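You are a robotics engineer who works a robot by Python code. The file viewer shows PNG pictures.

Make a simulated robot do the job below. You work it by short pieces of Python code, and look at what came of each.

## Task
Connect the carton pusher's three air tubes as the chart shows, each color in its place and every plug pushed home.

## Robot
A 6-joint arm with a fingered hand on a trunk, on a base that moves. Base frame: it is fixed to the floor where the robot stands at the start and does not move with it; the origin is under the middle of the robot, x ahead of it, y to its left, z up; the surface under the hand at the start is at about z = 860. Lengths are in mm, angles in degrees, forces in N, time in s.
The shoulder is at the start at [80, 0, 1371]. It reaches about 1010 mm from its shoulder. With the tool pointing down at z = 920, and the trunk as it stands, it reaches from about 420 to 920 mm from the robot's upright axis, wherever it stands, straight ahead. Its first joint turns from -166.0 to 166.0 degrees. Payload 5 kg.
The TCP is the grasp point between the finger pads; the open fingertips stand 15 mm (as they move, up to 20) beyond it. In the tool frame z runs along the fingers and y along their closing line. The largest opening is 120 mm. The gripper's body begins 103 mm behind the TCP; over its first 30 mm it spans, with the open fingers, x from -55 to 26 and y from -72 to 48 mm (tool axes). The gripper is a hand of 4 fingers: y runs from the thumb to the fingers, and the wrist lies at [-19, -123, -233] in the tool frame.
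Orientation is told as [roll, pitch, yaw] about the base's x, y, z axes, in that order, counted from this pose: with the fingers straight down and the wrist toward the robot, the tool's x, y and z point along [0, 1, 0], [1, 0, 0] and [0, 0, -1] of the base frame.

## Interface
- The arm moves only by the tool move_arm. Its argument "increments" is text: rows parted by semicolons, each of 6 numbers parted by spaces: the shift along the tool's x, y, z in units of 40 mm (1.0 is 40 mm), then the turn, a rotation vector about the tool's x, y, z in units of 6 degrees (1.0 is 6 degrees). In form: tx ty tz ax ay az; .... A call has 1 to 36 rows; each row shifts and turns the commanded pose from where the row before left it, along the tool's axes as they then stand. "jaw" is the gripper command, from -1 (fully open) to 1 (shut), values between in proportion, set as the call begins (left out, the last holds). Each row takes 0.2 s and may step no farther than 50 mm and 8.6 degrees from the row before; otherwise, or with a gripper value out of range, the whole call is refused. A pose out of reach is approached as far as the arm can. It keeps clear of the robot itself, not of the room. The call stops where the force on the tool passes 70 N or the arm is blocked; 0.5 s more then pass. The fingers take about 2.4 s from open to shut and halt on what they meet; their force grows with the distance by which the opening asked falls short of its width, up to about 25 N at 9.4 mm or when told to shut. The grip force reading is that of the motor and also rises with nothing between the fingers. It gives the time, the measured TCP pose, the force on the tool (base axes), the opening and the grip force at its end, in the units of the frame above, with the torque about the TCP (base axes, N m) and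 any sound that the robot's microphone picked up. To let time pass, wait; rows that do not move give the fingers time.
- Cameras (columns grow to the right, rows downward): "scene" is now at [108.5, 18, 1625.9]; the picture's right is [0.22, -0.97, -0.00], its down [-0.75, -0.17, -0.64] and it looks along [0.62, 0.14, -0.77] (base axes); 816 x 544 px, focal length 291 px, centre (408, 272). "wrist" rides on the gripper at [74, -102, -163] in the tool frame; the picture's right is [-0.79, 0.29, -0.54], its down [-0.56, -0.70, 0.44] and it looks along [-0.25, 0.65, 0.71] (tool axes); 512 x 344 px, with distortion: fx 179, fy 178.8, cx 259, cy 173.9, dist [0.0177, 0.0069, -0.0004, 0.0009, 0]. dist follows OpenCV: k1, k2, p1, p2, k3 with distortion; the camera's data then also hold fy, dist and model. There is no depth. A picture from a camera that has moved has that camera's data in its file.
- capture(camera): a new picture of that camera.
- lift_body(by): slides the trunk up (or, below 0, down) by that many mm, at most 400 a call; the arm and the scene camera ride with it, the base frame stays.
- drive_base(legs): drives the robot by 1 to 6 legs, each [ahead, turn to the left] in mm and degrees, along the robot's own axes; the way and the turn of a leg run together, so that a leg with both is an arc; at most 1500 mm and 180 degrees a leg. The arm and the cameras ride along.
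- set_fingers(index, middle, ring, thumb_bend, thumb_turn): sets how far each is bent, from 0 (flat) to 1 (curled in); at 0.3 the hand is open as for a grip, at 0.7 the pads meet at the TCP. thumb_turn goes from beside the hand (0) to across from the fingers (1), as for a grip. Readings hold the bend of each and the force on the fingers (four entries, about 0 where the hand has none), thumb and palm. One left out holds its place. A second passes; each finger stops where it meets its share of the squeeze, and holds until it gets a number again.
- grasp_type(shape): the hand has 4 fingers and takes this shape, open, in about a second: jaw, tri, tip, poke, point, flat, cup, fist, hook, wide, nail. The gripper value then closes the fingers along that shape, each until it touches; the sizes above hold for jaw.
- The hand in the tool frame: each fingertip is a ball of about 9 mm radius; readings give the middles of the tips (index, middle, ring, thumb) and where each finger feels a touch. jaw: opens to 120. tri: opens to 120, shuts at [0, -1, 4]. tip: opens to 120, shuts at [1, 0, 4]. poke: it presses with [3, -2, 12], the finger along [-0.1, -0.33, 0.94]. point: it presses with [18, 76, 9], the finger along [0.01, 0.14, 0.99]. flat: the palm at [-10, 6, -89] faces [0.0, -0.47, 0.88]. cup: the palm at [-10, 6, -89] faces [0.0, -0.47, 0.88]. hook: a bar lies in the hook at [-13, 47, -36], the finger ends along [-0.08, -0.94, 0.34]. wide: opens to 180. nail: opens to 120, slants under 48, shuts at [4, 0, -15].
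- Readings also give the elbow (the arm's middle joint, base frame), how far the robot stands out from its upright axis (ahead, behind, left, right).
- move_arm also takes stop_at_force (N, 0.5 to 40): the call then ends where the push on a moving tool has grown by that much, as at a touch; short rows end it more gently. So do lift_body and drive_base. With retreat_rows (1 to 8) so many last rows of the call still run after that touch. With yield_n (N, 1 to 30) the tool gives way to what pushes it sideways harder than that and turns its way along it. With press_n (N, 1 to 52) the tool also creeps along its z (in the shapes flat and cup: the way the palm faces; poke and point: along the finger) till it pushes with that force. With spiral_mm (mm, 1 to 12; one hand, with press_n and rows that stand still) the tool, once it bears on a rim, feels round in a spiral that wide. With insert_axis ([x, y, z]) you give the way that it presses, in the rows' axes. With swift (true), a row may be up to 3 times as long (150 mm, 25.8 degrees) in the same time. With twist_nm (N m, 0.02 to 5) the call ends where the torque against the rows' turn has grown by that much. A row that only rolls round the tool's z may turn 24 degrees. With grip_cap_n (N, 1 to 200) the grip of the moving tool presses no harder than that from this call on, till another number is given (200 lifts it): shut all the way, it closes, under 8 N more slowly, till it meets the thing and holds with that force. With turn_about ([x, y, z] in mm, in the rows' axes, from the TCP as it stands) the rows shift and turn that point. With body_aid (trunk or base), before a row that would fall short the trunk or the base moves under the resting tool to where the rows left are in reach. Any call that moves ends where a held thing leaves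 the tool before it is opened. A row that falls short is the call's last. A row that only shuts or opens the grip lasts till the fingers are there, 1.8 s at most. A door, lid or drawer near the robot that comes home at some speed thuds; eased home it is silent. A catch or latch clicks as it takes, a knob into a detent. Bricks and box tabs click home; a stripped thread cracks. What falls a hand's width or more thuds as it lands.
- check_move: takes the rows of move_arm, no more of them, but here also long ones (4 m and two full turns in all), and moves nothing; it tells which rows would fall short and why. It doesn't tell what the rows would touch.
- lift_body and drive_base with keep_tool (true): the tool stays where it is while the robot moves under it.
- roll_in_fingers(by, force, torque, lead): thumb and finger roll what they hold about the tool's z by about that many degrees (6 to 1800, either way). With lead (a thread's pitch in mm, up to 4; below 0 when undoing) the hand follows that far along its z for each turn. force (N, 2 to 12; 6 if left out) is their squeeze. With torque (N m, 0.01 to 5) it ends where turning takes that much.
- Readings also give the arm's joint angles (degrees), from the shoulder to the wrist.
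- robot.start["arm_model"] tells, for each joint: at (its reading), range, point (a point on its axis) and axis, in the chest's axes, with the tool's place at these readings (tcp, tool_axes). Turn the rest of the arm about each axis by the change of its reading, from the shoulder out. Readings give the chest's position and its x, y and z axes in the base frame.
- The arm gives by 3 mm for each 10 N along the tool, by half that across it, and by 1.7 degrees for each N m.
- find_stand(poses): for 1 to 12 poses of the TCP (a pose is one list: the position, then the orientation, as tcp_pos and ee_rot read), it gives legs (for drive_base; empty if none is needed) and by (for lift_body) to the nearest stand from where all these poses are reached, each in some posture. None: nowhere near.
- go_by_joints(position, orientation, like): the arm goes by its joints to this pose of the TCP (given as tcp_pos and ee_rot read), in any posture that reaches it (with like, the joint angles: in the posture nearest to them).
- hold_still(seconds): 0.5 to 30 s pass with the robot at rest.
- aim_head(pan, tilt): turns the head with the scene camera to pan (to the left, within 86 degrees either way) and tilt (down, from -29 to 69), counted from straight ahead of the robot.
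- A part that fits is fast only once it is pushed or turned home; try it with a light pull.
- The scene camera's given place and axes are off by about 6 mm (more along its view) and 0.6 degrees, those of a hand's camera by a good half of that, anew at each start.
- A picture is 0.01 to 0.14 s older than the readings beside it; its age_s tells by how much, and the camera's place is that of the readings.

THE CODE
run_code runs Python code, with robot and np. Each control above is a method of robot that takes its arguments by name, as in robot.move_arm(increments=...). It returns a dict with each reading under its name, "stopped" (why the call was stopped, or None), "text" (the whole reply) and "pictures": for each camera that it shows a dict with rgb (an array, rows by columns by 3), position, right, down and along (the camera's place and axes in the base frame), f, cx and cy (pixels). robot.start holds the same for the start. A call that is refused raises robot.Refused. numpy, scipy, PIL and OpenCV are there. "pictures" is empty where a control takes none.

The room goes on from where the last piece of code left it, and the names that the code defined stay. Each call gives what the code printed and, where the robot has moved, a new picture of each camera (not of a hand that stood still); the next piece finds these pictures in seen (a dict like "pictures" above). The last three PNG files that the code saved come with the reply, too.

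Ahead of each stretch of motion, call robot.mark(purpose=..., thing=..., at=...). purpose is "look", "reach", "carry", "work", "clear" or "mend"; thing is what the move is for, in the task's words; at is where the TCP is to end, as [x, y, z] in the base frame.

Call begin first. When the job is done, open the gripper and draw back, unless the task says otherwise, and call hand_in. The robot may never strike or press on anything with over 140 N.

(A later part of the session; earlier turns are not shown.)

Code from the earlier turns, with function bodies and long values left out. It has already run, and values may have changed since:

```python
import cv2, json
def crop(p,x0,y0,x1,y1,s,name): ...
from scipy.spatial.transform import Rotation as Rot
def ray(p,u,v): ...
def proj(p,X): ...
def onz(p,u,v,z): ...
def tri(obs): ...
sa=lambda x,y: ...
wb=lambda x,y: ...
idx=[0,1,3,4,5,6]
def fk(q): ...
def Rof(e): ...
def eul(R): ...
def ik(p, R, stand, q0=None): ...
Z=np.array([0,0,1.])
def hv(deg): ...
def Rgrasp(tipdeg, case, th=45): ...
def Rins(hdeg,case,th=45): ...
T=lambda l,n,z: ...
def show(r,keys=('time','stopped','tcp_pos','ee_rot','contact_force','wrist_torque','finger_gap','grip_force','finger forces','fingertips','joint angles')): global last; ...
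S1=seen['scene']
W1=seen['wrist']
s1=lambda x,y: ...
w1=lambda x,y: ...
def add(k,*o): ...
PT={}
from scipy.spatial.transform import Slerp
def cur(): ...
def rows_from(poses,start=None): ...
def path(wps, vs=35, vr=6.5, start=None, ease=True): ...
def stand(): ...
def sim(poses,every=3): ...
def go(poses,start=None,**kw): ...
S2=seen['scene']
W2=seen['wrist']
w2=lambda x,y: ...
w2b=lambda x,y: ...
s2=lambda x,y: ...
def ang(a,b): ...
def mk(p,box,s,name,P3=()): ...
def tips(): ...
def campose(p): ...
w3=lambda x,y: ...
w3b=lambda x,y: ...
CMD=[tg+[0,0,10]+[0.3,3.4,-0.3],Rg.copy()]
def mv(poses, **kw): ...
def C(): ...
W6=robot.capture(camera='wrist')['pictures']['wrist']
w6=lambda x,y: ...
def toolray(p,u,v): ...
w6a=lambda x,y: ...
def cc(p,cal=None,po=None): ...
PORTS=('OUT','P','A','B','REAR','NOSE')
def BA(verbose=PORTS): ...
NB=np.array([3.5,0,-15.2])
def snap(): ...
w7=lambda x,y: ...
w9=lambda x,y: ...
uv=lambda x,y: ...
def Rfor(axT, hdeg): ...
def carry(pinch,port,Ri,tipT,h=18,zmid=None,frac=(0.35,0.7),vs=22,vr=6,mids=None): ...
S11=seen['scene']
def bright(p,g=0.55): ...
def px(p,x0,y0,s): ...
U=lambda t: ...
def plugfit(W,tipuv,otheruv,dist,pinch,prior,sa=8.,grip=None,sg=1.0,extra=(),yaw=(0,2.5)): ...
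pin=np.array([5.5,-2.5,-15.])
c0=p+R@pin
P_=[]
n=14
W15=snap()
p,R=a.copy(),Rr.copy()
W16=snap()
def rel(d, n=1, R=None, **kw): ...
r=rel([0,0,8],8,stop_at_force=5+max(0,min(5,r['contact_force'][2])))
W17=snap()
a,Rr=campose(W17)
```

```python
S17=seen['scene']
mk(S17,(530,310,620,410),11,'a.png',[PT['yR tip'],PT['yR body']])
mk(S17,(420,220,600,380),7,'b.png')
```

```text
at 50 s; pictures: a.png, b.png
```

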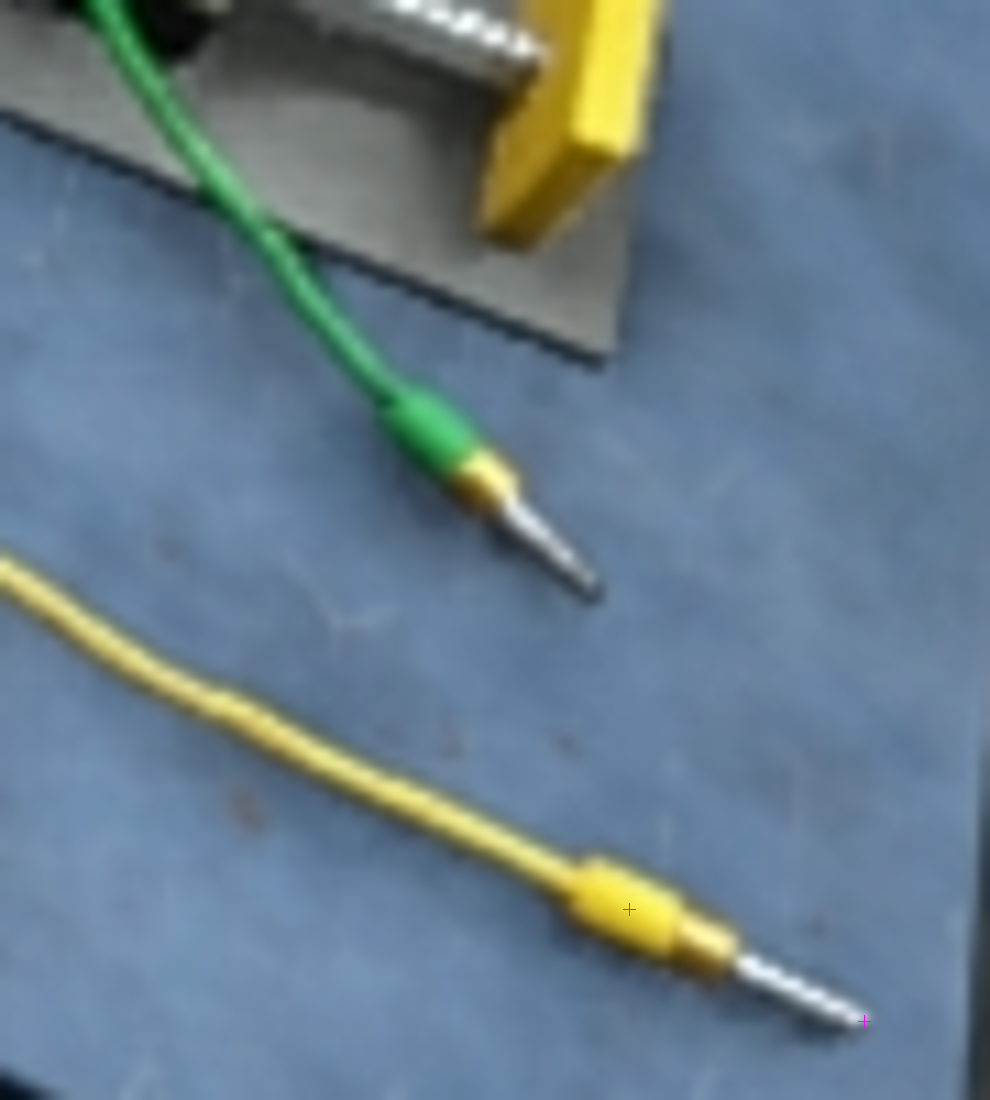

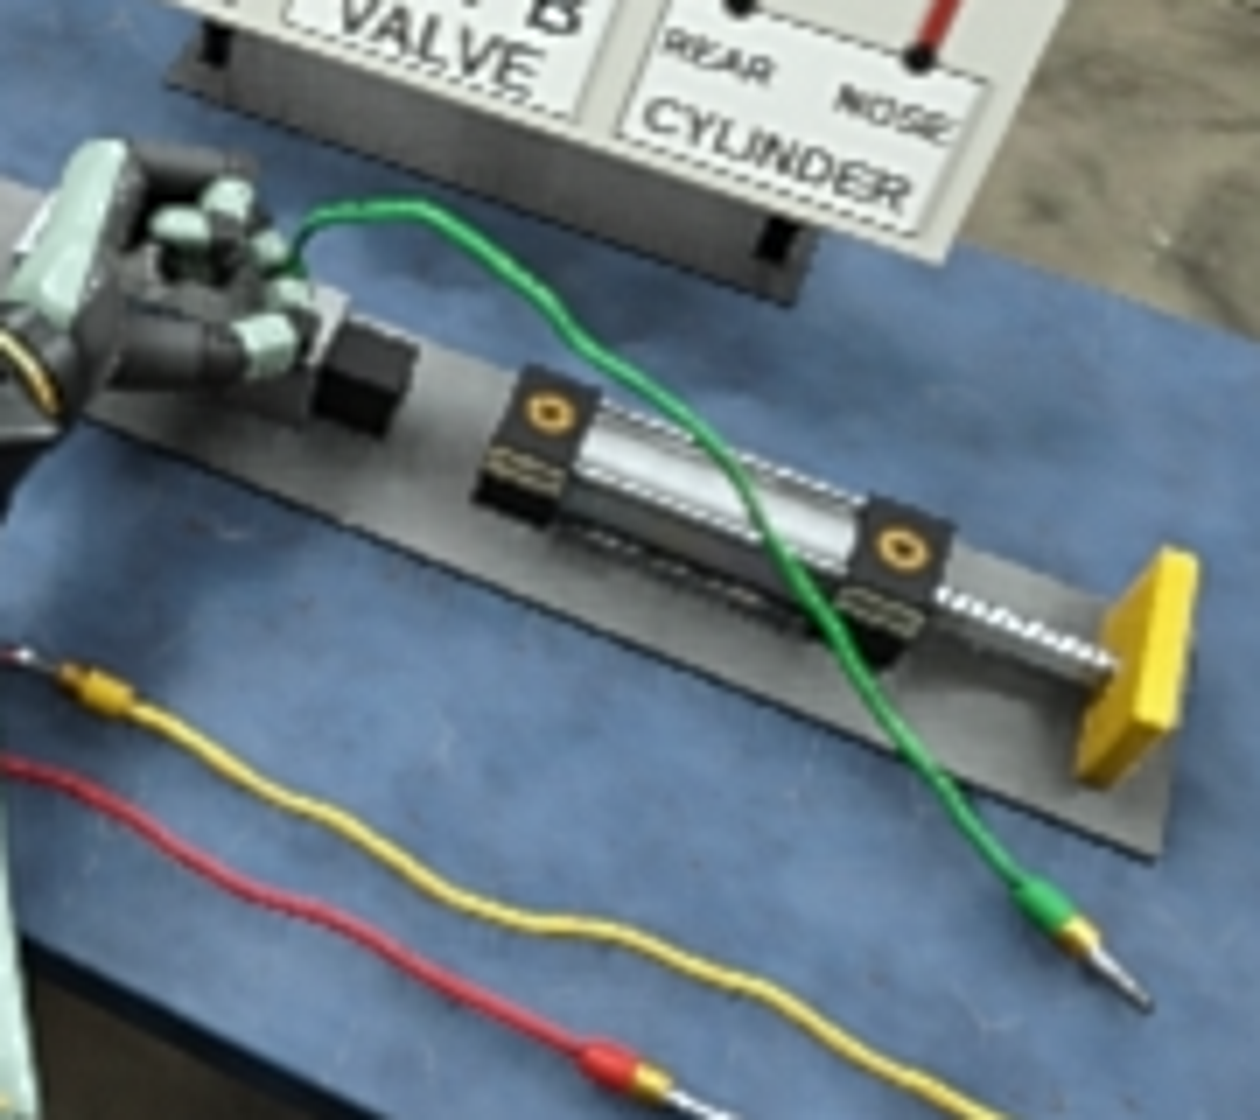

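```python
sa_=px(S17,530,310,11)
def oz(o,z): return onz(cc(o[0]),o[1],o[2],z)
gt=oz(sa_(598,594),864);gb=oz(sa_(430,432),870);print(gt,gb,np.linalg.norm(gt-gb))
azi=np.degrees(np.arctan2(*(gt-gb)[[1,0]]));print(azi)
print('pusher plate',oz(sa_(485,228),866),oz(sa_(530,246),866),'yellow tube',oz(sa_(230,705),863),oz(sa_(400,790),863))
Rg=Rgrasp(azi,-1,0)
tg=gb-Rg@NB;print(tg,'idx knuckle',tg+Rg@np.array([5,56,-36]),'thumb joint',tg+Rg@np.array([3,-62,-19]))
q,e,P=ik(tg,Rg,stand(),[20,10,0,100,0,-70,0]);print(q[idx],e,P[3],P[5])
for hd in (0,20,35,50,65,80):
  for th,zz in((3,11),(10,-30)):
    Ri=Rins(hd,-1,th);pe=PT['REAR']+[0,0,zz]-Ri@np.array([-47,-2.5,-15])
    q2,e,P=ik(pe,Ri,stand(),[20,20,0,80,50,-50,20]);print(hd,th,pe,q2[idx],round(e,1),'elb',P[3],'wr',P[5])
```

```text
[ 716.1 -207.   864. ] [ 747.6 -169.9  870. ] 49.04210311403398
-130.35121107173975
pusher plate [ 812.4 -192.9  866. ] [ 809.5 -203.5  866. ] yellow tube [ 669.2 -118.5  863. ] [ 657.  -155.2  863. ]
[ 745.3 -172.5  854.8] idx knuckle [ 791.3 -205.   890.8] thumb joint [ 700.  -130.1  873.8]
[ 35.8  12.3 102.2  -2.3 -77.6   3.5] 3.4634685487996155e-13 [377.7  85.9 981.8] [ 639.  -107.8 1087.7]
0 3 [930.7  31.8 976. ] [  0.    5.5  90.8 102.4  37.3 -15.5] 0.0 elb [355.1 159.1 969.8] wr [697.1 154.8 968.7]
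0 10 [936.2  31.8 932.5] [  0.    6.5  87.1 -72.4 -38.4 157.8] 0.0 elb [361.9 159.1 971.1] wr [703.4 154.7 953.8]
20 3 [930.5  37.9 976. ] [ 11.8   2.8  94.  -26.4 -10.3 114.4] 0.0 elb [335.  147.4 966.6] wr [668.9  73.5 968.7]
20 10 [935.7  39.8 932.5] [ 11.3   3.6  90.6 -24.  -13.3 108.1] 0.0 elb [340.6 146.7 967.5] wr [674.9  75.7 953.8]
35 3 [929.   42.2 976. ] [ 20.5   5.3  91.1  66.  -21.1  22.9] 0.0 elb [348.2 132.7 969.4] wr [667.1   9.  968.7]
35 10 [933.5  45.4 932.5] [ 19.8   5.8  87.9  57.  -21.5  26.3] 0.0 elb [352.3 132.2 970.2] wr [672.3  12.6 953.8]
50 3 [926.4  46.  976. ] [ 27.2  11.   83.7  80.9 -41.4   8.1] 0.0 elb [379.9 106.  979.1] wr [682.  -53.9 968.7]
50 10 [930.   50.2 932.5] [ 26.4  11.3  80.8  75.2 -40.9   6.6] 0.0 elb [382.5 106.4 979.7] wr [686.1 -49.  953.8]
65 3 [922.9  49.  976. ] [ 31.2  19.4  71.7  86.5 -60.    1. ] 0.0 elb [ 423.6   69.2 1000.3] wr [ 712.7 -110.7  968.7]
65 10 [925.3  54.  932.5] [ 30.5  19.6  69.   81.5 -58.9  -2.9] 0.0 elb [ 425.6   70.5 1000.8] wr [ 715.4 -105.   953.8]
80 3 [918.8  51.  976. ] [ 32.8  30.7  53.6  88.9 -76.3  -7.1] 0.0 elb [ 478.4   27.  1040.9] wr [ 757.1 -157.7  968.7]
80 10 [919.8  56.4 932.5] [ 32.3  30.9  50.6  84.  -74.6 -12.7] 0.0 elb [ 480.9   28.3 1041.9] wr [ 758.2 -151.5  953.8]
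at 50 s; pictures: none, as the robot has not moved
```

```python
def tproj(t):
    a,Rr=campose(W6);return a+Rr@np.array(t)
TH=42
Rg=Rgrasp(azi,-1,TH)
pre=gb+[0,0,42]-Rg@NB
mk(W6,(180,130,340,290),6,'a.png',[tproj(Rg.T@(X-pre)) for X in (gb,gt,(gb+gt)/2)])
a,Rr=campose(W17)
CMD[0]=a+[0.2,-0.5,2.7];CMD[1]=Rr
p,R=C()
ret=p-R[:,2]*45+[0,0,12]
SL=Slerp([0,1],Rot.from_matrix([R,Rg]))
P_=path([(ret,R),(np.array([850,110,1010.]),SL(.45).as_matrix()),(np.array([765,-90,960.]),SL(.9).as_matrix()),(pre,Rg)],start=(p,R),vs=30)
sim(P_,2);print(len(P_))
for hd in (0,10,25):
    Ri=Rins(hd,-1,TH);pe=PT['REAR']+[0,0,21]-Ri@NB
    q2,e,P=ik(pe,Ri,stand(),[20,20,0,80,0,-50,50]);print(hd,pe,q2[idx],round(e,1),'elb',P[3],'wr',P[5])
```

```text
0 [950.3 159.3 949.2] [-18.9  16.1  83.6 -70.  -49.3 -15.1] 0.0 elb [420.2 206.9 990.9] wr [ 744.6  313.4 1010.3]
2 [925.3 180.1 971.9] [-23.   16.3  88.2 -69.3 -58.8 -15.2] 0.0 elb [417.9 217.7 991.5] wr [ 731.3  346.3 1039.2]
4 [891.1 155.7 994.9] [-23.1  17.1  93.9 -67.7 -71.  -13.5] 0.0 elb [422.7 219.9 993.7] wr [ 728.8  346.  1079.8]
6 [ 857.4  119.4 1009.2] [-20.8  17.8  99.1 -66.2 -81.1 -11.9] 0.0 elb [428.9 215.4 995.4] wr [ 730.1  325.4 1114.6]
8 [ 830.9   79.5 1007.4] [-16.8  17.4 102.4 -64.3 -86.7  -9.9] 0.0 elb [430.2 204.2 994.5] wr [ 731.8  291.4 1130.1]
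10 [806.8  27.4 996.8] [-10.6  16.5 104.9 -61.2 -89.4  -8.3] 0.0 elb [427.7 186.4 991.8] wr [ 733.4  239.8 1135.6]
12 [785.3 -29.8 980.8] [ -3.   16.1 105.5 -57.2 -90.7  -6.3] 0.0 elb [427.5 166.1 990.9] wr [ 737.1  178.5 1135.9]
14 [766.9 -84.4 962.2] [  4.8  16.9 103.8 -52.9 -91.6  -4. ] 0.0 elb [432.2 145.3 993. ] wr [ 742.8  115.4 1133.3]
16 [ 751.6 -132.9  937.3] [ 11.4  16.6 101.1 -49.4 -88.7  -2.5] 0.0 elb [427.8 127.8 992.3] wr [ 739.4   60.7 1116.5]
18 [ 741.  -172.7  908.4] [ 16.7  16.8  96.8 -46.8 -85.   -0.5] 0.0 elb [425.5 113.7 992.9] wr [ 737.3   15.7 1093.5]
19 [ 739.3 -179.6  903. ] [ 17.6  17.   95.8 -46.4 -84.3  -0.1] 0.0 elb [425.5 111.1 993.2] wr [ 737.1    7.8 1089.2]
20
0 [922.3  34.3 927.1] [ -0.3  12.7  98.3 -40.  -68.5 106.8] 0.0 elb [405.  159.3 982.7] wr [ 736.1  157.2 1068.4]
10 [922.1  35.8 927.1] [  3.9  10.4 101.5 -29.4 -61.7  94.2] 0.0 elb [388.7 151.2 977.8] wr [ 717.4  124.6 1068.4]
25 [921.4  38.1 927.1] [ 11.2   9.2 103.   -8.7 -55.2  71.1] 0.0 elb [378.6 138.8 975.6] wr [ 700.7   70.8 1068.4]
at 50 s; pictures: a.png
```

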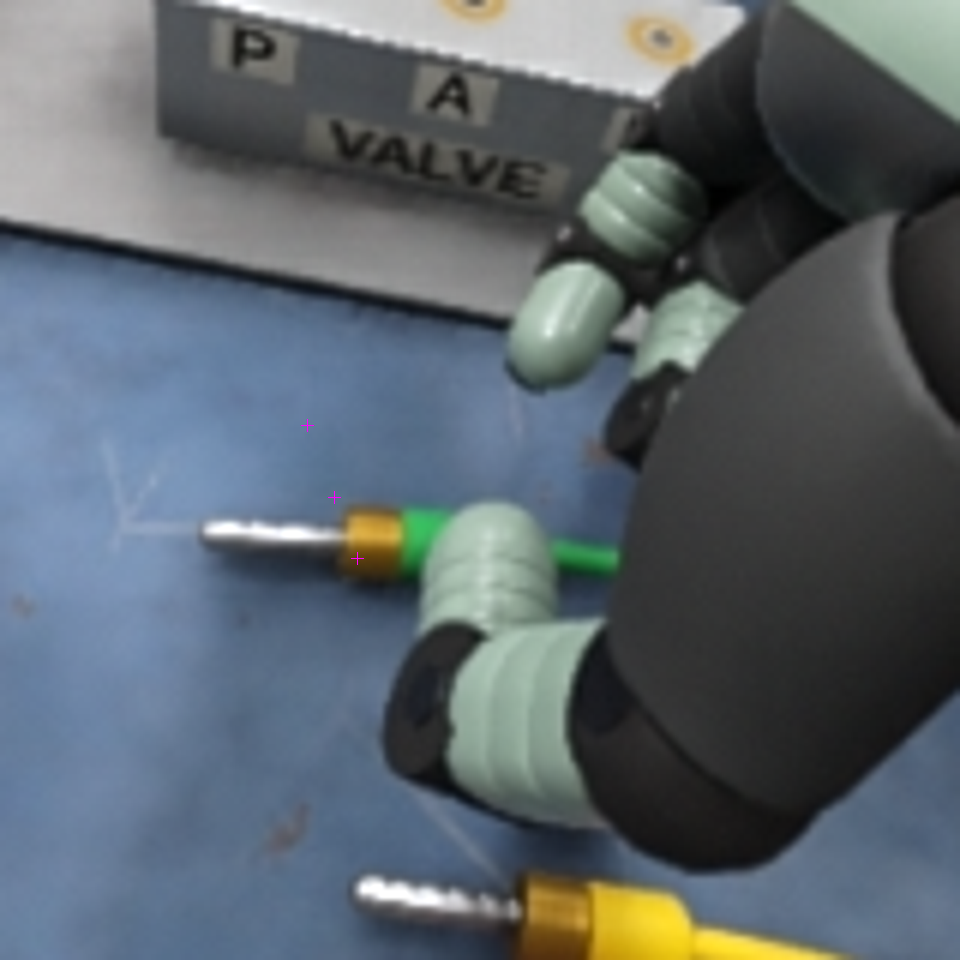

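```python
TH=45
Rg=Rgrasp(azi,-1,TH)
pre=gb+[0,0,40]-Rg@NB
p,R=C();p0_=p-[0,0,2]
robot.mark(purpose='clear',thing='green plug in port B',at=list(ret))
r=mv([(p0_,R)]*2,jaw=0.48)
SL=Slerp([0,1],Rot.from_matrix([R,Rg]))
ret=p0_-R[:,2]*42+[0,0,10]
P_=path([(ret,R),(np.array([850,110,1010.]),SL(.45).as_matrix()),(np.array([765,-90,965.]),SL(.9).as_matrix()),(pre,Rg)],start=C(),vs=30)
robot.mark(purpose='reach',thing='green tube, right plug',at=list(gb-Rg@NB))
r=mv(P_)
W18=snap();a,Rr=campose(W18);print(a-CMD[0])
mk(bright(W18,.8),(180,140,320,280),9,'a.png',[gb,gt])
S18=robot.capture(camera='scene')['pictures']['scene']
mk(S18,(410,210,620,390),6,'b.png',[PT['B']])
```

```text
{'time': 50.9, 'stopped': None, 'tcp_pos': [955.2, 141.3, 938.1], 'ee_rot': [-80.1, 0.5, 24.6], 'contact_force': [0.8, -0.4, -0.5], 'wrist_torque': [0.01, -0.02, 0.0], 'finger_gap': 21.6, 'grip_force': 0.1, 'finger forces': [0.0, 0.1, 0.1, 0.1, 0.1, 0.1], 'fingertips': [[4.8, 19.3, -14.4], [-10.7, -3.1, -66.6], [-33.4, -5.7, -75.6], [1.9, -23.6, -17.0]], 'joint angles': [-16.8, 15.9, 0.0, 82.2, -70.7, -47.0, -13.6]}
   err [-0.2 -1.3 -2.9] [-0.  -0.2 -0.2]
{'time': 55.5, 'stopped': None, 'tcp_pos': [737.4, -180.6, 906.6], 'ee_rot': [-44.1, -2.6, -39.8], 'contact_force': [-9.5, 8.8, 15.9], 'wrist_torque': [-0.35, -1.18, 0.41], 'finger_gap': 28.7, 'grip_force': 0.0, 'finger forces': [18.9, 0.0, 0.0, 0.0, 0.1, 0.1], 'fingertips': [[4.5, 21.9, -14.9], [-10.7, -3.7, -56.1], [-32.6, -8.9, -66.7], [3.8, -25.8, -15.8]], 'joint angles': [16.8, 15.8, 0.0, 96.0, -49.4, -82.0, 1.1]}
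   err [-1.6 -0.6  4.9] [-1.  -2.6  0.6]
[-2.1 -2.   6.3]
at 56 s; pictures: scene, wrist, a.png, b.png
```

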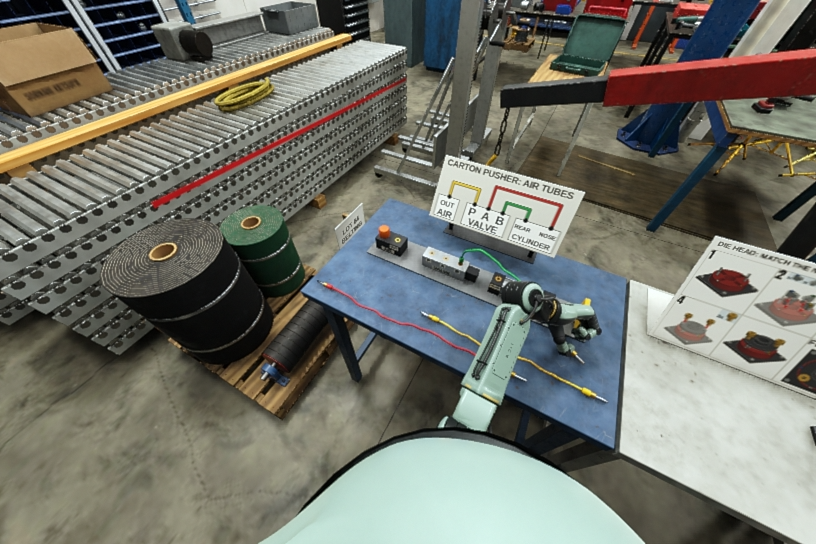

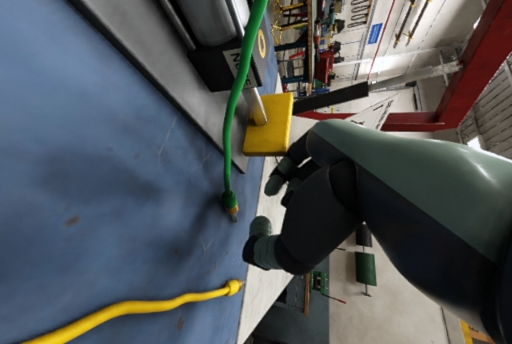

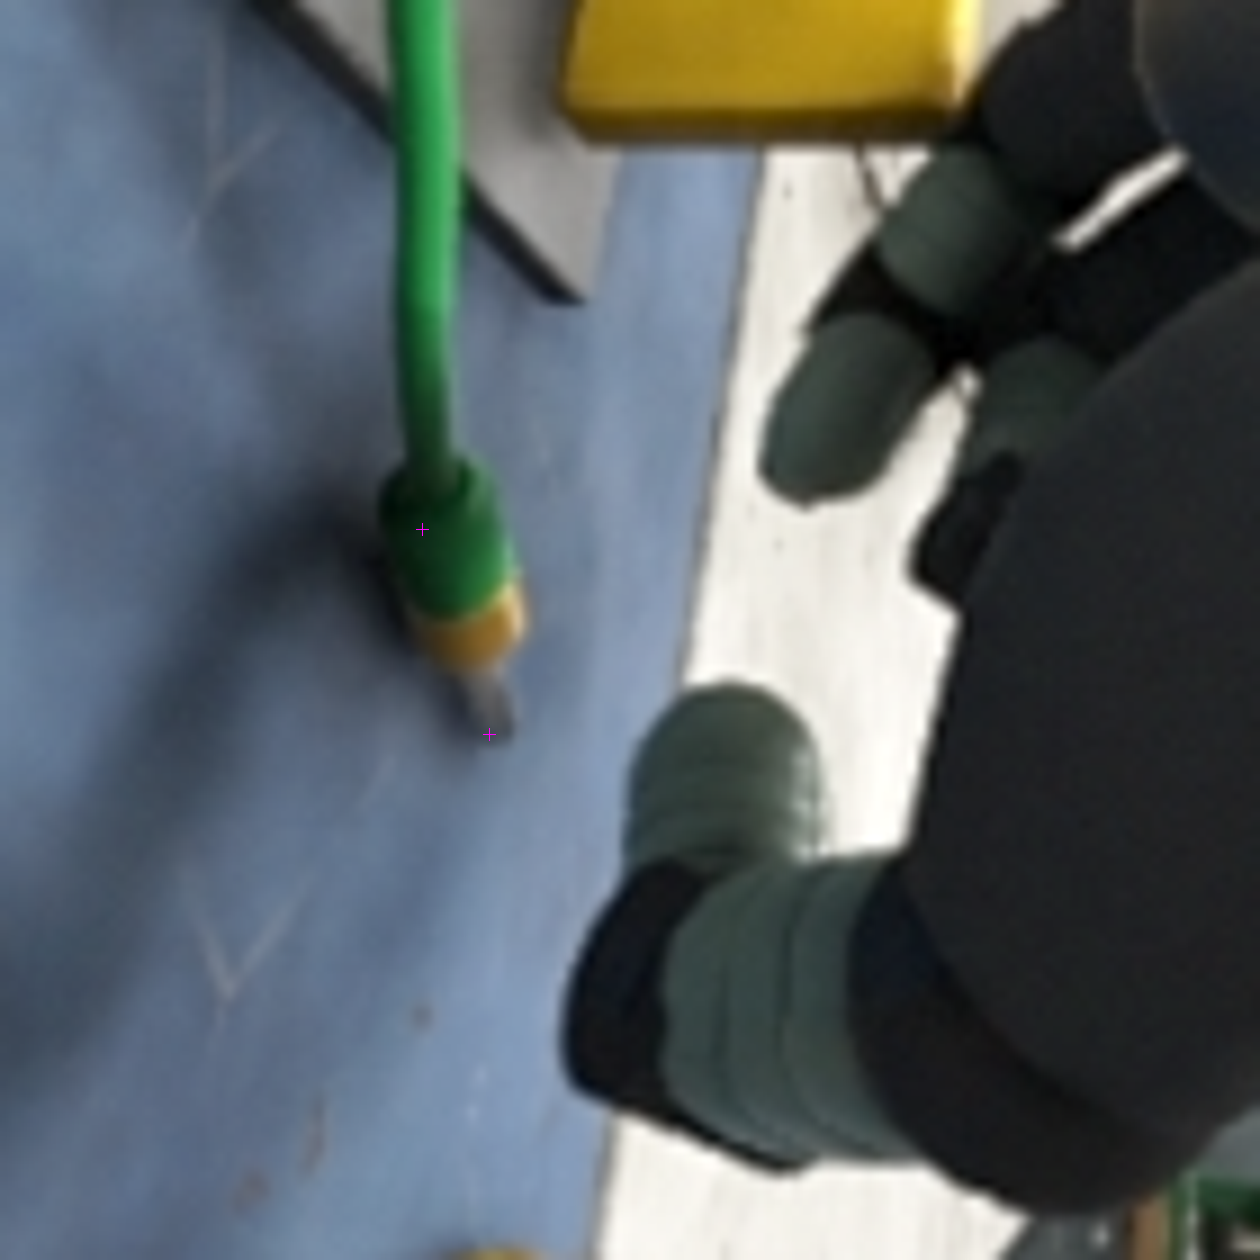

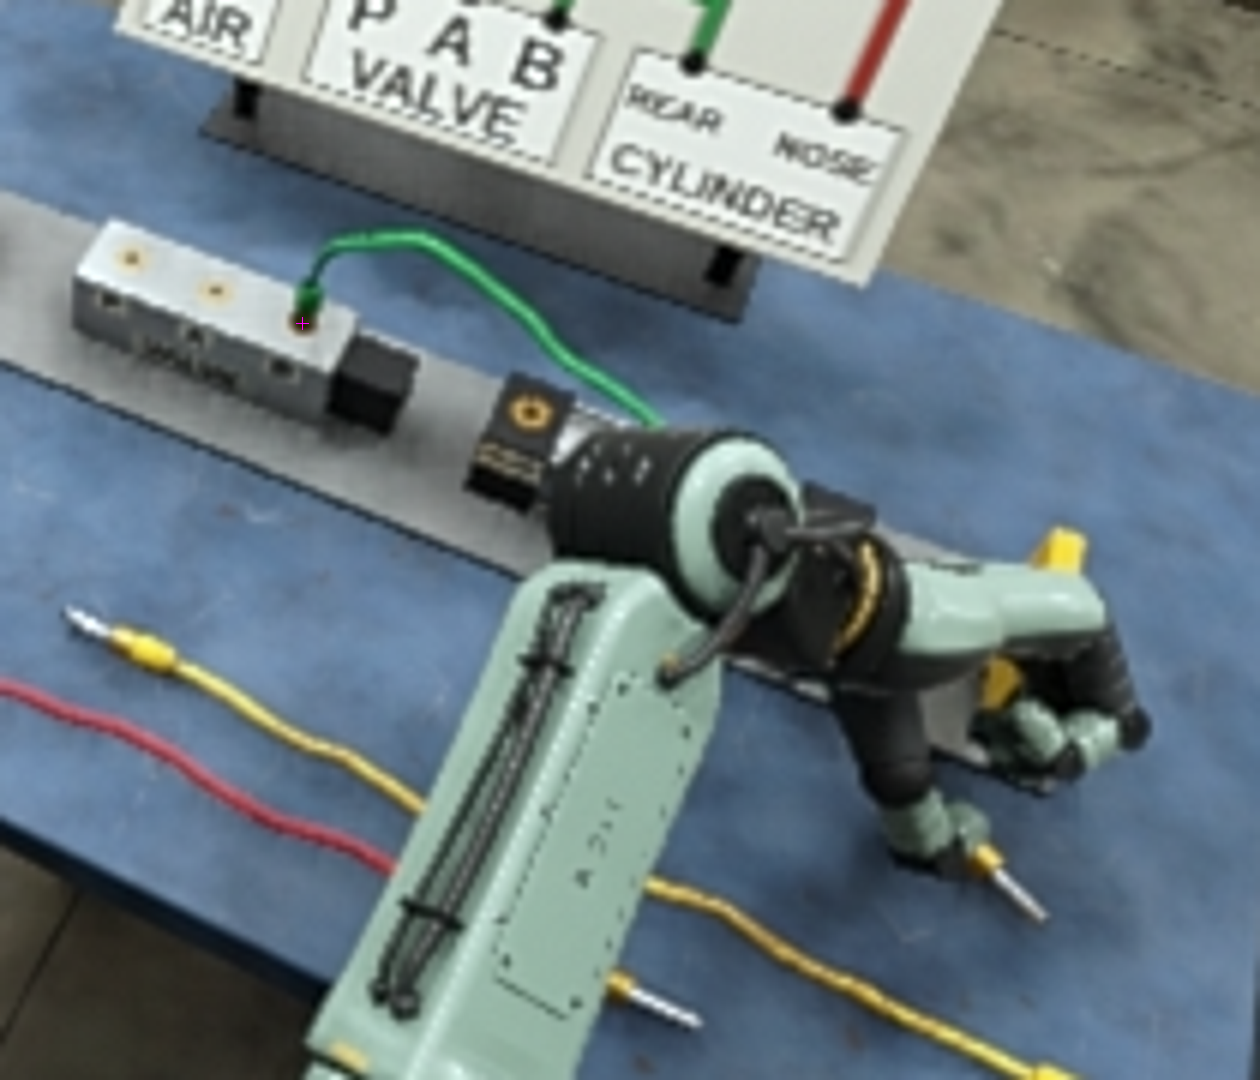

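```python
print(last['text'])
a,Rr=campose(W18)
import re
def touches():
    m=re.search(r'touch: (.*)',last['text'])
    return eval(m.group(1).replace('-,','None,').replace('-]','None]')) if m else [None]*4
tc=np.array(touches()[0]);print('contact',a+Rr@tc)
robot.mark(purpose='mend',thing='knuckle off the pusher plate',at=list(CMD[0]+[-8,6,10]))
p,R=C()
r=mv([(p+[-4,3,6],R),(p+[-8,6,10],R)])
wq=px(W18,180,140,9)
print('plate bottom front-left',tri([(cc(W18),*wq(560,105)[1:]),(cc(S17),*sa_(485,228)[1:])]))
print('plate top front-left',tri([(cc(W18),*wq(950,112)[1:]),(cc(S17),*sa_(583,148)[1:])]))
print('tip',tri([(cc(W18),*wq(497,733)[1:]),(cc(S17),*sa_(598,594)[1:])]))
print('body',tri([(cc(W18),*wq(445,535)[1:]),(cc(S17),*sa_(430,432)[1:])]))
```

```text
time: 55.5
tcp_pos: [737.4, -180.6, 906.6]
ee_rot: [-44.1, -2.6, -39.8]
contact_force: [-9.5, 8.8, 15.9]
wrist_torque: [-0.35, -1.18, 0.41]
finger_gap: 28.7
grip_force: 0.0
shape: nail
bend: [0.71, 0.93, 0.95, 0.48, 1.0]
finger forces: [18.9, 0.0, 0.0, 0.0, 0.1, 0.1]
fingertips: [[4.5, 21.9, -14.9], [-10.7, -3.7, -56.1], [-32.6, -8.9, -66.7], [3.8, -25.8, -15.8]]
touch: [[10.1, 57.7, -36.9], -, -, -]
joint angles: [16.8, 15.8, 0.0, 96.0, -49.4, -82.0, 1.1]
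elbow: [418.0, 113.9, 989.8]
joints allow a turn about the tool's z of: [90.0, -100.0]
trunk travel left (down, up): [-650.0, 190.0]
robot x, y, heading: [200.7, 159.3, -0.6]
stands out: [632.0, 296.0, 338.0, 369.0]
chest position: [194.3, 162.2, 1371.7]
chest axes: [[0.9999, -0.0113, 0.0027], [0.0113, 0.9999, -0.001], [-0.0027, 0.001, 1.0]]
head pan, tilt: [13.0, 50.4]
contact [ 801.6 -193.   929.9]
{'time': 56.4, 'stopped': None, 'tcp_pos': [731.2, -176.2, 910.4], 'ee_rot': [-44.8, -0.5, -40.3], 'contact_force': [-0.5, -0.3, -0.3], 'wrist_torque': [0.01, 0.06, -0.02], 'finger_gap': 34.4, 'grip_force': 0.0, 'finger forces': [0.0, 0.1, 0.0, 0.0, 0.1, 0.1], 'fingertips': [[3.0, 27.1, -13.2], [-10.7, -3.7, -56.1], [-32.6, -8.9, -66.7], [3.8, -25.8, -15.8]], 'joint angles': [16.4, 16.0, 0.0, 97.0, -49.5, -84.9, -0.7]}
   err [ 0.2 -2.2 -1.3] [-0.2 -0.5  0.1]
plate bottom front-left (array([ 805.2, -187.5,  876.5]), array([0.2, 0.2]))
plate top front-left (array([ 802.1, -188.2,  928.4]), array([2.6, 2.6]))
tip (array([ 716.1, -206.9,  864.9]), array([0.5, 0.5]))
body (array([ 746.6, -168.9,  873.2]), array([0.8, 0.8]))
at 56 s; pictures: scene, wrist
```

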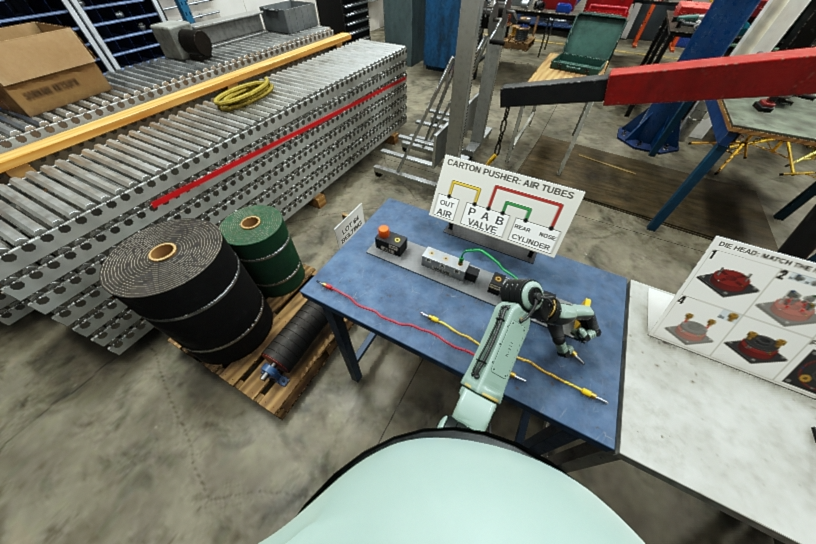

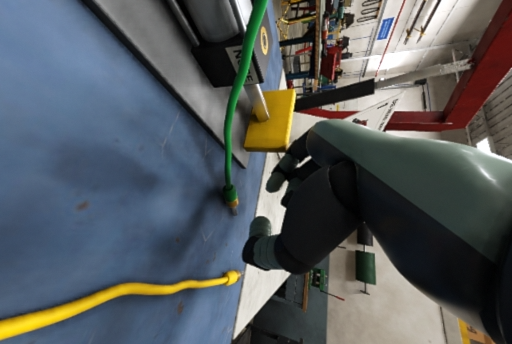

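```python
S19=seen['scene'];W19=seen['wrist']
a,Rr=campose(W19)
HM={'it':([4,25,-14.5],9),'id':([5,37,-25],10),'ib':([5,45,-36],11),'ip':([5,53,-45],11),'im':([8,50,-90],14),
    'md':([-12,9,-30],10),'mp':([-13,45,-43],11),'rd':([-33,5,-37],10),'rp':([-35,40,-46],11),'rm':([-38,45,-92],14),'rt':([-33,-9,-66],9),
    'tt':([3,-24,-16],11),'tj':([3,-49,-19],13),'tm':([3,-52,-62],17)}
mk(S19,(500,270,620,380),10,'a.png',[a+Rr@np.array(v[0]) for v in HM.values()])
# tube course: green pixels of two views
def mask(p,col):
    h=cv2.cvtColor(p['rgb'],cv2.COLOR_RGB2HSV).astype(int)
    if col=='g': return (abs(h[...,0]-68)<14)&(h[...,1]>120)&(h[...,2]>35)
    if col=='y': return (abs(h[...,0]-26)<7)&(h[...,1]>130)&(h[...,2]>70)
    if col=='r': return ((h[...,0]<6)|(h[...,0]>170))&(h[...,1]>130)&(h[...,2]>60)
m=mask(W18,'g');from scipy.ndimage import distance_transform_edt as edt
D=edt(~m)-edt(m)
for xy in [(1000,860),(950,795),(900,740),(860,675),(820,610),(780,545),(740,475)]:
    o,d=ray(cc(S17),420+xy[0]/7-.5,220+xy[1]/7-.5);best=[]
    for z in np.arange(865,1000,.5):
        X=o+d*(z-o[2])/d[2];u=proj(cc(W18),X)
        if 0<=u[0]<511 and 0<=u[1]<343: best.append((D[int(round(u[1])),int(round(u[0]))],z))
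    s,z=min(best);X=o+d*(z-o[2])/d[2];print(xy,s,X,'a',((X-[746.6,-168.9,0])@hv(51)).round(),'y',((X-[746.6,-168.9,0])@hv(-39)).round())
```

```text
(1000, 860) -2.0 [ 754.4 -148.4  885.5] a 21.0 y -7.0
(950, 795) -4.0 [ 777.4 -131.   888.5] a 49.0 y 0.0
(900, 740) -3.0 [ 792.6 -110.1  897.5] a 75.0 y -1.0
(860, 675) -4.47213595499958 [811.9 -92.3 909. ] a 101.0 y 3.0
(820, 610) -5.0990195135927845 [828.  -72.4 925.5] a 126.0 y 3.0
Traceback (most recent call last):
  File "code43", line 21, in <module>
    s,z=min(best);X=o+d*(z-o[2])/d[2];print(xy,s,X,'a',((X-[746.6,-168.9,0])@hv(51)).round(),'y',((X-[746.6,-168.9,0])@hv(-39)).round())
        ~~~^^^^^^
ValueError: min() iterable argument is empty
at 56 s; pictures: a.png
```

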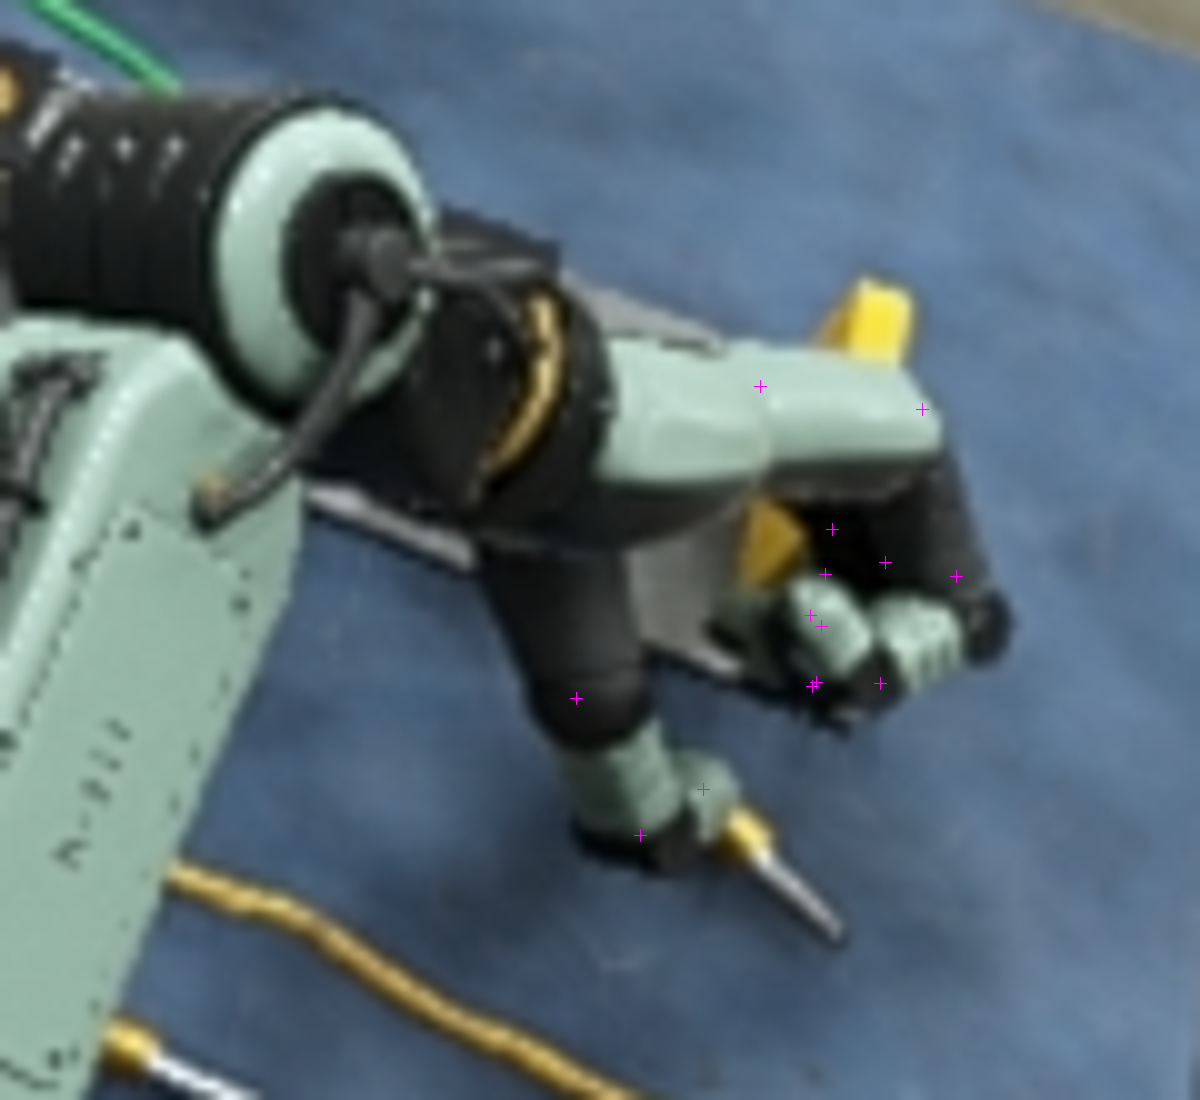

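```python
s19=px(S19,500,270,10)
def tool_on_x(o,xx,W):
    a,Rr=campose(W);oo,d=ray(cc(o[0]),o[1],o[2]);oo=Rr.T@(oo-a);d=Rr.T@d
    return oo+d*(xx-oo[0])/d[0]
for nm,xy,xx in [('ringPIP',(980,628),-36),('ringMCP',(898,430),-36),('ringDIP',(868,682),-34),('ringtip',(818,603),-33),('thumbMCP',(590,690),3),('thumbIP',(640,838),3),('thumbbase',(545,540),3)]:
    print(nm,tool_on_x(s19(*xy),xx,W19))
AP=PT['A'].copy();AP[2]=0
ll=PT['OUT']-PT['NOSE'];ll[2]=0;ll/=np.linalg.norm(ll);nn=np.cross(ll,Z)
LN=lambda X:np.array([(X-AP)@ll,(X-AP)@nn,X[2]])
print(np.degrees(np.arctan2(ll[1],ll[0])),{k:LN(PT[k]) for k in PORTS+('valveFL','valveBL','plate','chartBL','chartOUT','chartNOSE')})
sc=px(S11,410,210,7)
for nm,xy,z in [('valve FR top',(385,430),919),('rear FL',(561,505),919),('rear FR',(640,532),919),('rear BR',(672,458),919),('nose FL',(908,646),919),('nose FR',(1000,675),919),('nose BR',(1025,592),919),('pusher top FL',(1203,785),930),('pusher top BR',(1270,625),930),('plate FR',(1225,928),865),('sol top FR',(462,468),905),('tie front',(780,580),908),('tie back',(800,520),908)]:
    print(nm,LN(oz(sc(*xy),z)))
print('knob',LN(tri([(cc(S1),*s1(335,110)[1:]),(cc(W1),*w1(213,112)[1:]),(cc(W2),*w2(153,86)[1:])])[0]))
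print('air block',[LN(oz(w2(*xy),919)) for xy in [(80,188),(328,250),(400,175)]])
print('knob edges',[LN(oz(w2(*xy),952)) for xy in [(92,95),(210,88)]])
print('chart top',LN(tri([(cc(S2),*s2(428,73)[1:]),(cc(W1),223.5,55.5)])[0]),LN(oz(s2(975,587),968)))
```

```text
ringPIP [-36.   40.3 -30.8]
ringMCP [-36.   37.1 -90.4]
ringDIP [-34.    0.  -40.9]
ringtip [-33.   -5.2 -66.9]
thumbMCP [  3.  -46.8 -61. ]
thumbIP [  3.  -49.4 -18.5]
thumbbase [   3.   -42.5 -102.1]
73.98538363775252 {'OUT': array([179.7,  -0.2, 919. ]), 'P': array([ 50.1,   0.4, 918.9]), 'A': array([  0. ,   0. , 919.1]), 'B': array([-50.1,   0.1, 919. ]), 'REAR': array([-174.8,   -0.1,  918.8]), 'NOSE': array([-324.1,   -0.2,  919.2]), 'valveFL': array([ 73.4, -23.6, 917.8]), 'valveBL': array([ 72.9,  21.2, 919.3]), 'plate': array([273.2, -59.7, 867.3]), 'chartBL': array([120.2, 119.5, 965.5]), 'chartOUT': array([  70.2,  158.8, 1034.7]), 'chartNOSE': array([-258. ,  160.3, 1032.8])}
valve FR top [-75.3 -21.6 919. ]
rear FL [-157.4  -24.8  919. ]
rear FR [-191.6  -22.7  919. ]
rear BR [-191.8   23.6  919. ]
nose FL [-305.   -27.2  919. ]
nose FR [-340.7  -23.7  919. ]
nose BR [-341.7   23.4  919. ]
pusher top FL [-416.4  -47.2  930. ]
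pusher top BR [-429.6   43.7  930. ]
plate FR [-454.2  -57.7  865. ]
sol top FR [-111.1  -13.9  905. ]
tie front [-251.4   -9.8  908. ]
tie back [-250.7   26.2  908. ]
knob [230.5  -0.3 950.3]
air block [array([250.7, -28.7, 919. ]), array([152.4, -25.9, 919. ]), array([153.1,  24.1, 919. ])]
knob edges [array([238.6, -17. , 952. ]), array([208. ,   3.1, 952. ])]
chart top [ 109.6  188.3 1150.8] [-301.   117.5  968. ]
at 56 s; pictures: none, as the robot has not moved
```

```python
HS=[([4,24,-15],[5,36,-25],9),([5,36,-25],[5,53,-43],11),([5,53,-43],[8,45,-90],12),
    ([-11,-3,-58],[-12,7,-32],9.5),([-12,7,-32],[-13,44,-27],10.5),([-13,44,-27],[-14,40,-88],12),
    ([-33,-6,-67],[-34,1,-40],9.5),([-34,1,-40],[-36,40,-31],10.5),([-36,40,-31],[-36,37,-90],12),
    ([3,-24,-16],[3,-49,-19],12),([3,-49,-19],[3,-47,-61],15),([3,-47,-61],[3,-42,-102],23),
    ([8,30,-103],[-38,30,-103],18),([5,-10,-125],[-35,-10,-125],24),([-19,-40,-135],[-19,-70,-163],36),([-19,-80,-176],[-19,-123,-233],50),
    ([74,-102,-163],[80,-118,-181],17)]
HN=['idx tip','idx mid','idx prox','mid tip','mid mid','mid prox','ring tip','ring mid','ring prox','th tip','th prox','th base','knuckles','palm','flange','wrist','camera']
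BOX={'valve':([-75,73.5],[-23,23],[860,919]),'sol':([-112,-75],[-16,16],[860,906]),'rear':([-192,-157],[-24,24],[860,919]),'barrel':([-306,-192],[-21,21],[860,914]),
     'nose':([-342,-306],[-24,24],[860,919]),'rod':([-416,-342],[-7,7],[860,900]),'pusher':([-430,-417],[-47,47],[860,931]),'air':([152,252],[-26,26],[860,919]),'knob':([214,247],[-16,16],[860,951]),
     'plate':([-455,274],[-59,59],[850,866]),'table':([-600,400],[-293,270],[800,860]),'chart':([-303,122],[117,200],[964,1160])}
BOX['plugB']=([-58,-42],[-8,8],[919,950]);BOX['tubeB']=([-56,-44],[-5,5],[950,975])
def clear(p,R,top=4,skip=(),dy=0):
    out=[]
    for nm,(u,v,rad) in zip(HN,HS):
        u=np.array(u,float);v=np.array(v,float)
        if nm.startswith('idx') and nm!='idx prox': u=u+[0,dy,0];v=v+[0,dy,0]
        if nm=='idx prox': u=u+[0,dy,0]
        if nm=='th tip': u=u-[0,dy,0];v=v-[0,dy,0]
        if nm=='th prox': u=u-[0,dy,0]
        X=p+(u+np.linspace(0,1,7)[:,None]*(v-u))@R.T;Q=np.c_[(X-AP)@ll,(X-AP)@nn,X[:,2]]
        for b,B in BOX.items():
            if b in skip: continue
            B=np.array(B,float);d=np.linalg.norm(np.maximum(0,np.maximum(B[:,0]-Q,Q-B[:,1])),axis=1).min()-rad
            out.append((round(d,1),nm,b))
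    return [(float(d),n_,b) for d,n_,b in sorted(out)[:top]]
print('bump pose',clear(*campose(W18)))
gb=np.array([746.6,-168.9,873.])
NB=np.array([3.5,0,-15.2])
for az in (-116,-112):
  Rg=Rgrasp(az,-1,42);yh=Rg[:,1]
  for off,zz in ((-6,40),(-5,20),(-4,0),(-13,0)):
    print(az,off,zz,clear(gb+yh*off+[0,0,zz]-Rg@NB,Rg,skip=('table',)))
for hd in (-10,20,50,70,85):
  for th in (45,52):
    Ri=Rins(hd,-1,th);pe=PT['REAR']+[0,0,18]-Ri@NB
    print(hd,th,clear(pe,Ri,dy=-8))
```

```text
bump pose [(-5.0, 'idx prox', 'pusher'), (-4.0, 'idx mid', 'pusher'), (11.5, 'mid prox', 'pusher'), (13.0, 'mid mid', 'pusher')]
-116 -6 40 [(2.4, 'idx prox', 'pusher'), (3.4, 'idx mid', 'pusher'), (8.7, 'mid prox', 'pusher'), (10.2, 'mid mid', 'pusher')]
-116 -5 20 [(1.7, 'idx prox', 'pusher'), (2.7, 'idx mid', 'pusher'), (6.9, 'mid prox', 'pusher'), (9.1, 'mid mid', 'pusher')]
-116 -4 0 [(1.1, 'idx prox', 'pusher'), (2.1, 'idx mid', 'pusher'), (5.9, 'mid prox', 'pusher'), (7.1, 'idx mid', 'plate')]
-116 -13 0 [(7.7, 'idx prox', 'pusher'), (8.7, 'idx mid', 'pusher'), (12.2, 'idx mid', 'plate'), (14.8, 'idx prox', 'plate')]
-112 -6 40 [(5.8, 'idx prox', 'pusher'), (6.8, 'idx mid', 'pusher'), (8.0, 'mid prox', 'pusher'), (9.5, 'mid mid', 'pusher')]
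-112 -5 20 [(5.2, 'idx prox', 'pusher'), (6.2, 'idx mid', 'pusher'), (6.9, 'mid prox', 'pusher'), (8.5, 'mid mid', 'pusher')]
-112 -4 0 [(4.7, 'idx prox', 'pusher'), (5.7, 'idx mid', 'pusher'), (5.9, 'mid prox', 'pusher'), (7.3, 'idx mid', 'plate')]
-112 -13 0 [(10.5, 'idx prox', 'pusher'), (11.5, 'idx mid', 'pusher'), (12.6, 'idx mid', 'plate'), (14.9, 'idx prox', 'plate')]
-10 45 [(3.1, 'ring prox', 'barrel'), (4.6, 'ring mid', 'barrel'), (6.0, 'th tip', 'rear'), (7.3, 'ring mid', 'rear')]
-10 52 [(6.2, 'th tip', 'rear'), (7.0, 'ring prox', 'barrel'), (8.5, 'ring mid', 'barrel'), (9.0, 'idx tip', 'rear')]
20 45 [(-5.9, 'ring prox', 'barrel'), (-4.4, 'ring mid', 'barrel'), (6.0, 'th tip', 'rear'), (6.6, 'ring mid', 'rear')]
20 52 [(-1.0, 'ring prox', 'barrel'), (0.5, 'ring mid', 'barrel'), (6.2, 'th tip', 'rear'), (9.0, 'idx tip', 'rear')]
50 45 [(-5.9, 'ring prox', 'barrel'), (-4.4, 'ring mid', 'barrel'), (4.3, 'ring tip', 'barrel'), (6.0, 'th tip', 'rear')]
50 52 [(-1.0, 'ring prox', 'barrel'), (0.5, 'ring mid', 'barrel'), (6.2, 'th tip', 'rear'), (9.0, 'idx tip', 'rear')]
70 45 [(-1.3, 'ring mid', 'barrel'), (4.3, 'ring tip', 'barrel'), (5.2, 'ring prox', 'barrel'), (6.0, 'th tip', 'rear')]
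70 52 [(3.5, 'ring mid', 'barrel'), (6.2, 'th tip', 'rear'), (7.4, 'ring prox', 'barrel'), (9.0, 'idx tip', 'rear')]
85 45 [(0.8, 'ring mid', 'barrel'), (4.3, 'ring tip', 'barrel'), (6.0, 'th tip', 'rear'), (6.8, 'mid mid', 'rear')]
85 52 [(6.0, 'ring mid', 'barrel'), (6.2, 'th tip', 'rear'), (9.0, 'idx tip', 'rear'), (9.4, 'mid mid', 'rear')]
at 56 s; pictures: none, as the robot has not moved
```

```python
Rg=Rgrasp(-112,-1,42);yh=Rg[:,1]
CMD[0]=campose(W19)[0]*.5+CMD[0]*.5
gq=lambda off,zz:(gb+yh*off+[0,0,zz]-Rg@NB,Rg)
robot.mark(purpose='reach',thing='green tube, right plug',at=list(gq(-12,0)[0]))
P_=path([gq(-7,32)],start=C(),vs=10,vr=5)
print(min(clear(p,R,skip=('table',))[0] for p,R in P_))
r=mv(P_,jaw=0.53)
P_=path([gq(-5,14),gq(-5,3),gq(-12,0.5)],start=C(),vs=4.5,ease=False)
r=mv(P_,stop_at_force=5)
W20=snap();a,Rr=campose(W20);print(a-CMD[0],a+Rr@NB,touches())
S20=robot.capture(camera='scene')['pictures']['scene']
mk(bright(W20,.7),(210,140,320,260),10,'a.png')
mk(S20,(520,300,610,390),12,'b.png',[a+Rr@NB])
```

```text
(-1.9, 'idx prox', 'pusher')
{'time': 58.0, 'stopped': None, 'tcp_pos': [736.5, -177.6, 895.0], 'ee_rot': [-42.3, -0.5, -22.0], 'contact_force': [0.3, 0.3, 1.2], 'wrist_torque': [0.01, 0.01, 0.02], 'finger_gap': 28.6, 'grip_force': 0.1, 'finger forces': [0.1, 0.0, 0.0, 0.0, 0.0, 0.1], 'fingertips': [[4.2, 22.9, -15.0], [-10.7, -3.7, -56.1], [-32.6, -8.9, -66.7], [2.7, -23.6, -17.5]], 'joint angles': [21.2, 8.9, 0.0, 105.4, -34.5, -72.0, -16.5]}
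   err [ 1.2  0.5 -1. ] [-0.5 -0.4 -0. ]
{'time': 60.3, 'stopped': None, 'tcp_pos': [732.1, -177.0, 863.8], 'ee_rot': [-42.2, -0.5, -22.1], 'contact_force': [1.2, -0.2, 1.3], 'wrist_torque': [0.03, -0.01, 0.03], 'finger_gap': 28.6, 'grip_force': 0.1, 'finger forces': [0.1, 0.0, 0.1, 0.1, 0.0, 0.0], 'fingertips': [[4.2, 22.9, -15.0], [-10.7, -3.7, -56.1], [-32.6, -8.9, -66.7], [2.7, -23.6, -17.5]], 'joint angles': [21.3, 7.0, 0.0, 102.4, -35.5, -67.9, -13.5]}
   err [ 1.4 -0.8 -0.7] [-0.4 -0.4 -0.1]
[ 0.2 -1.1 -1.1] [ 735.6 -165.4  872.4] [None, None, None, None]
at 61 s; pictures: scene, wrist, a.png, b.png
```

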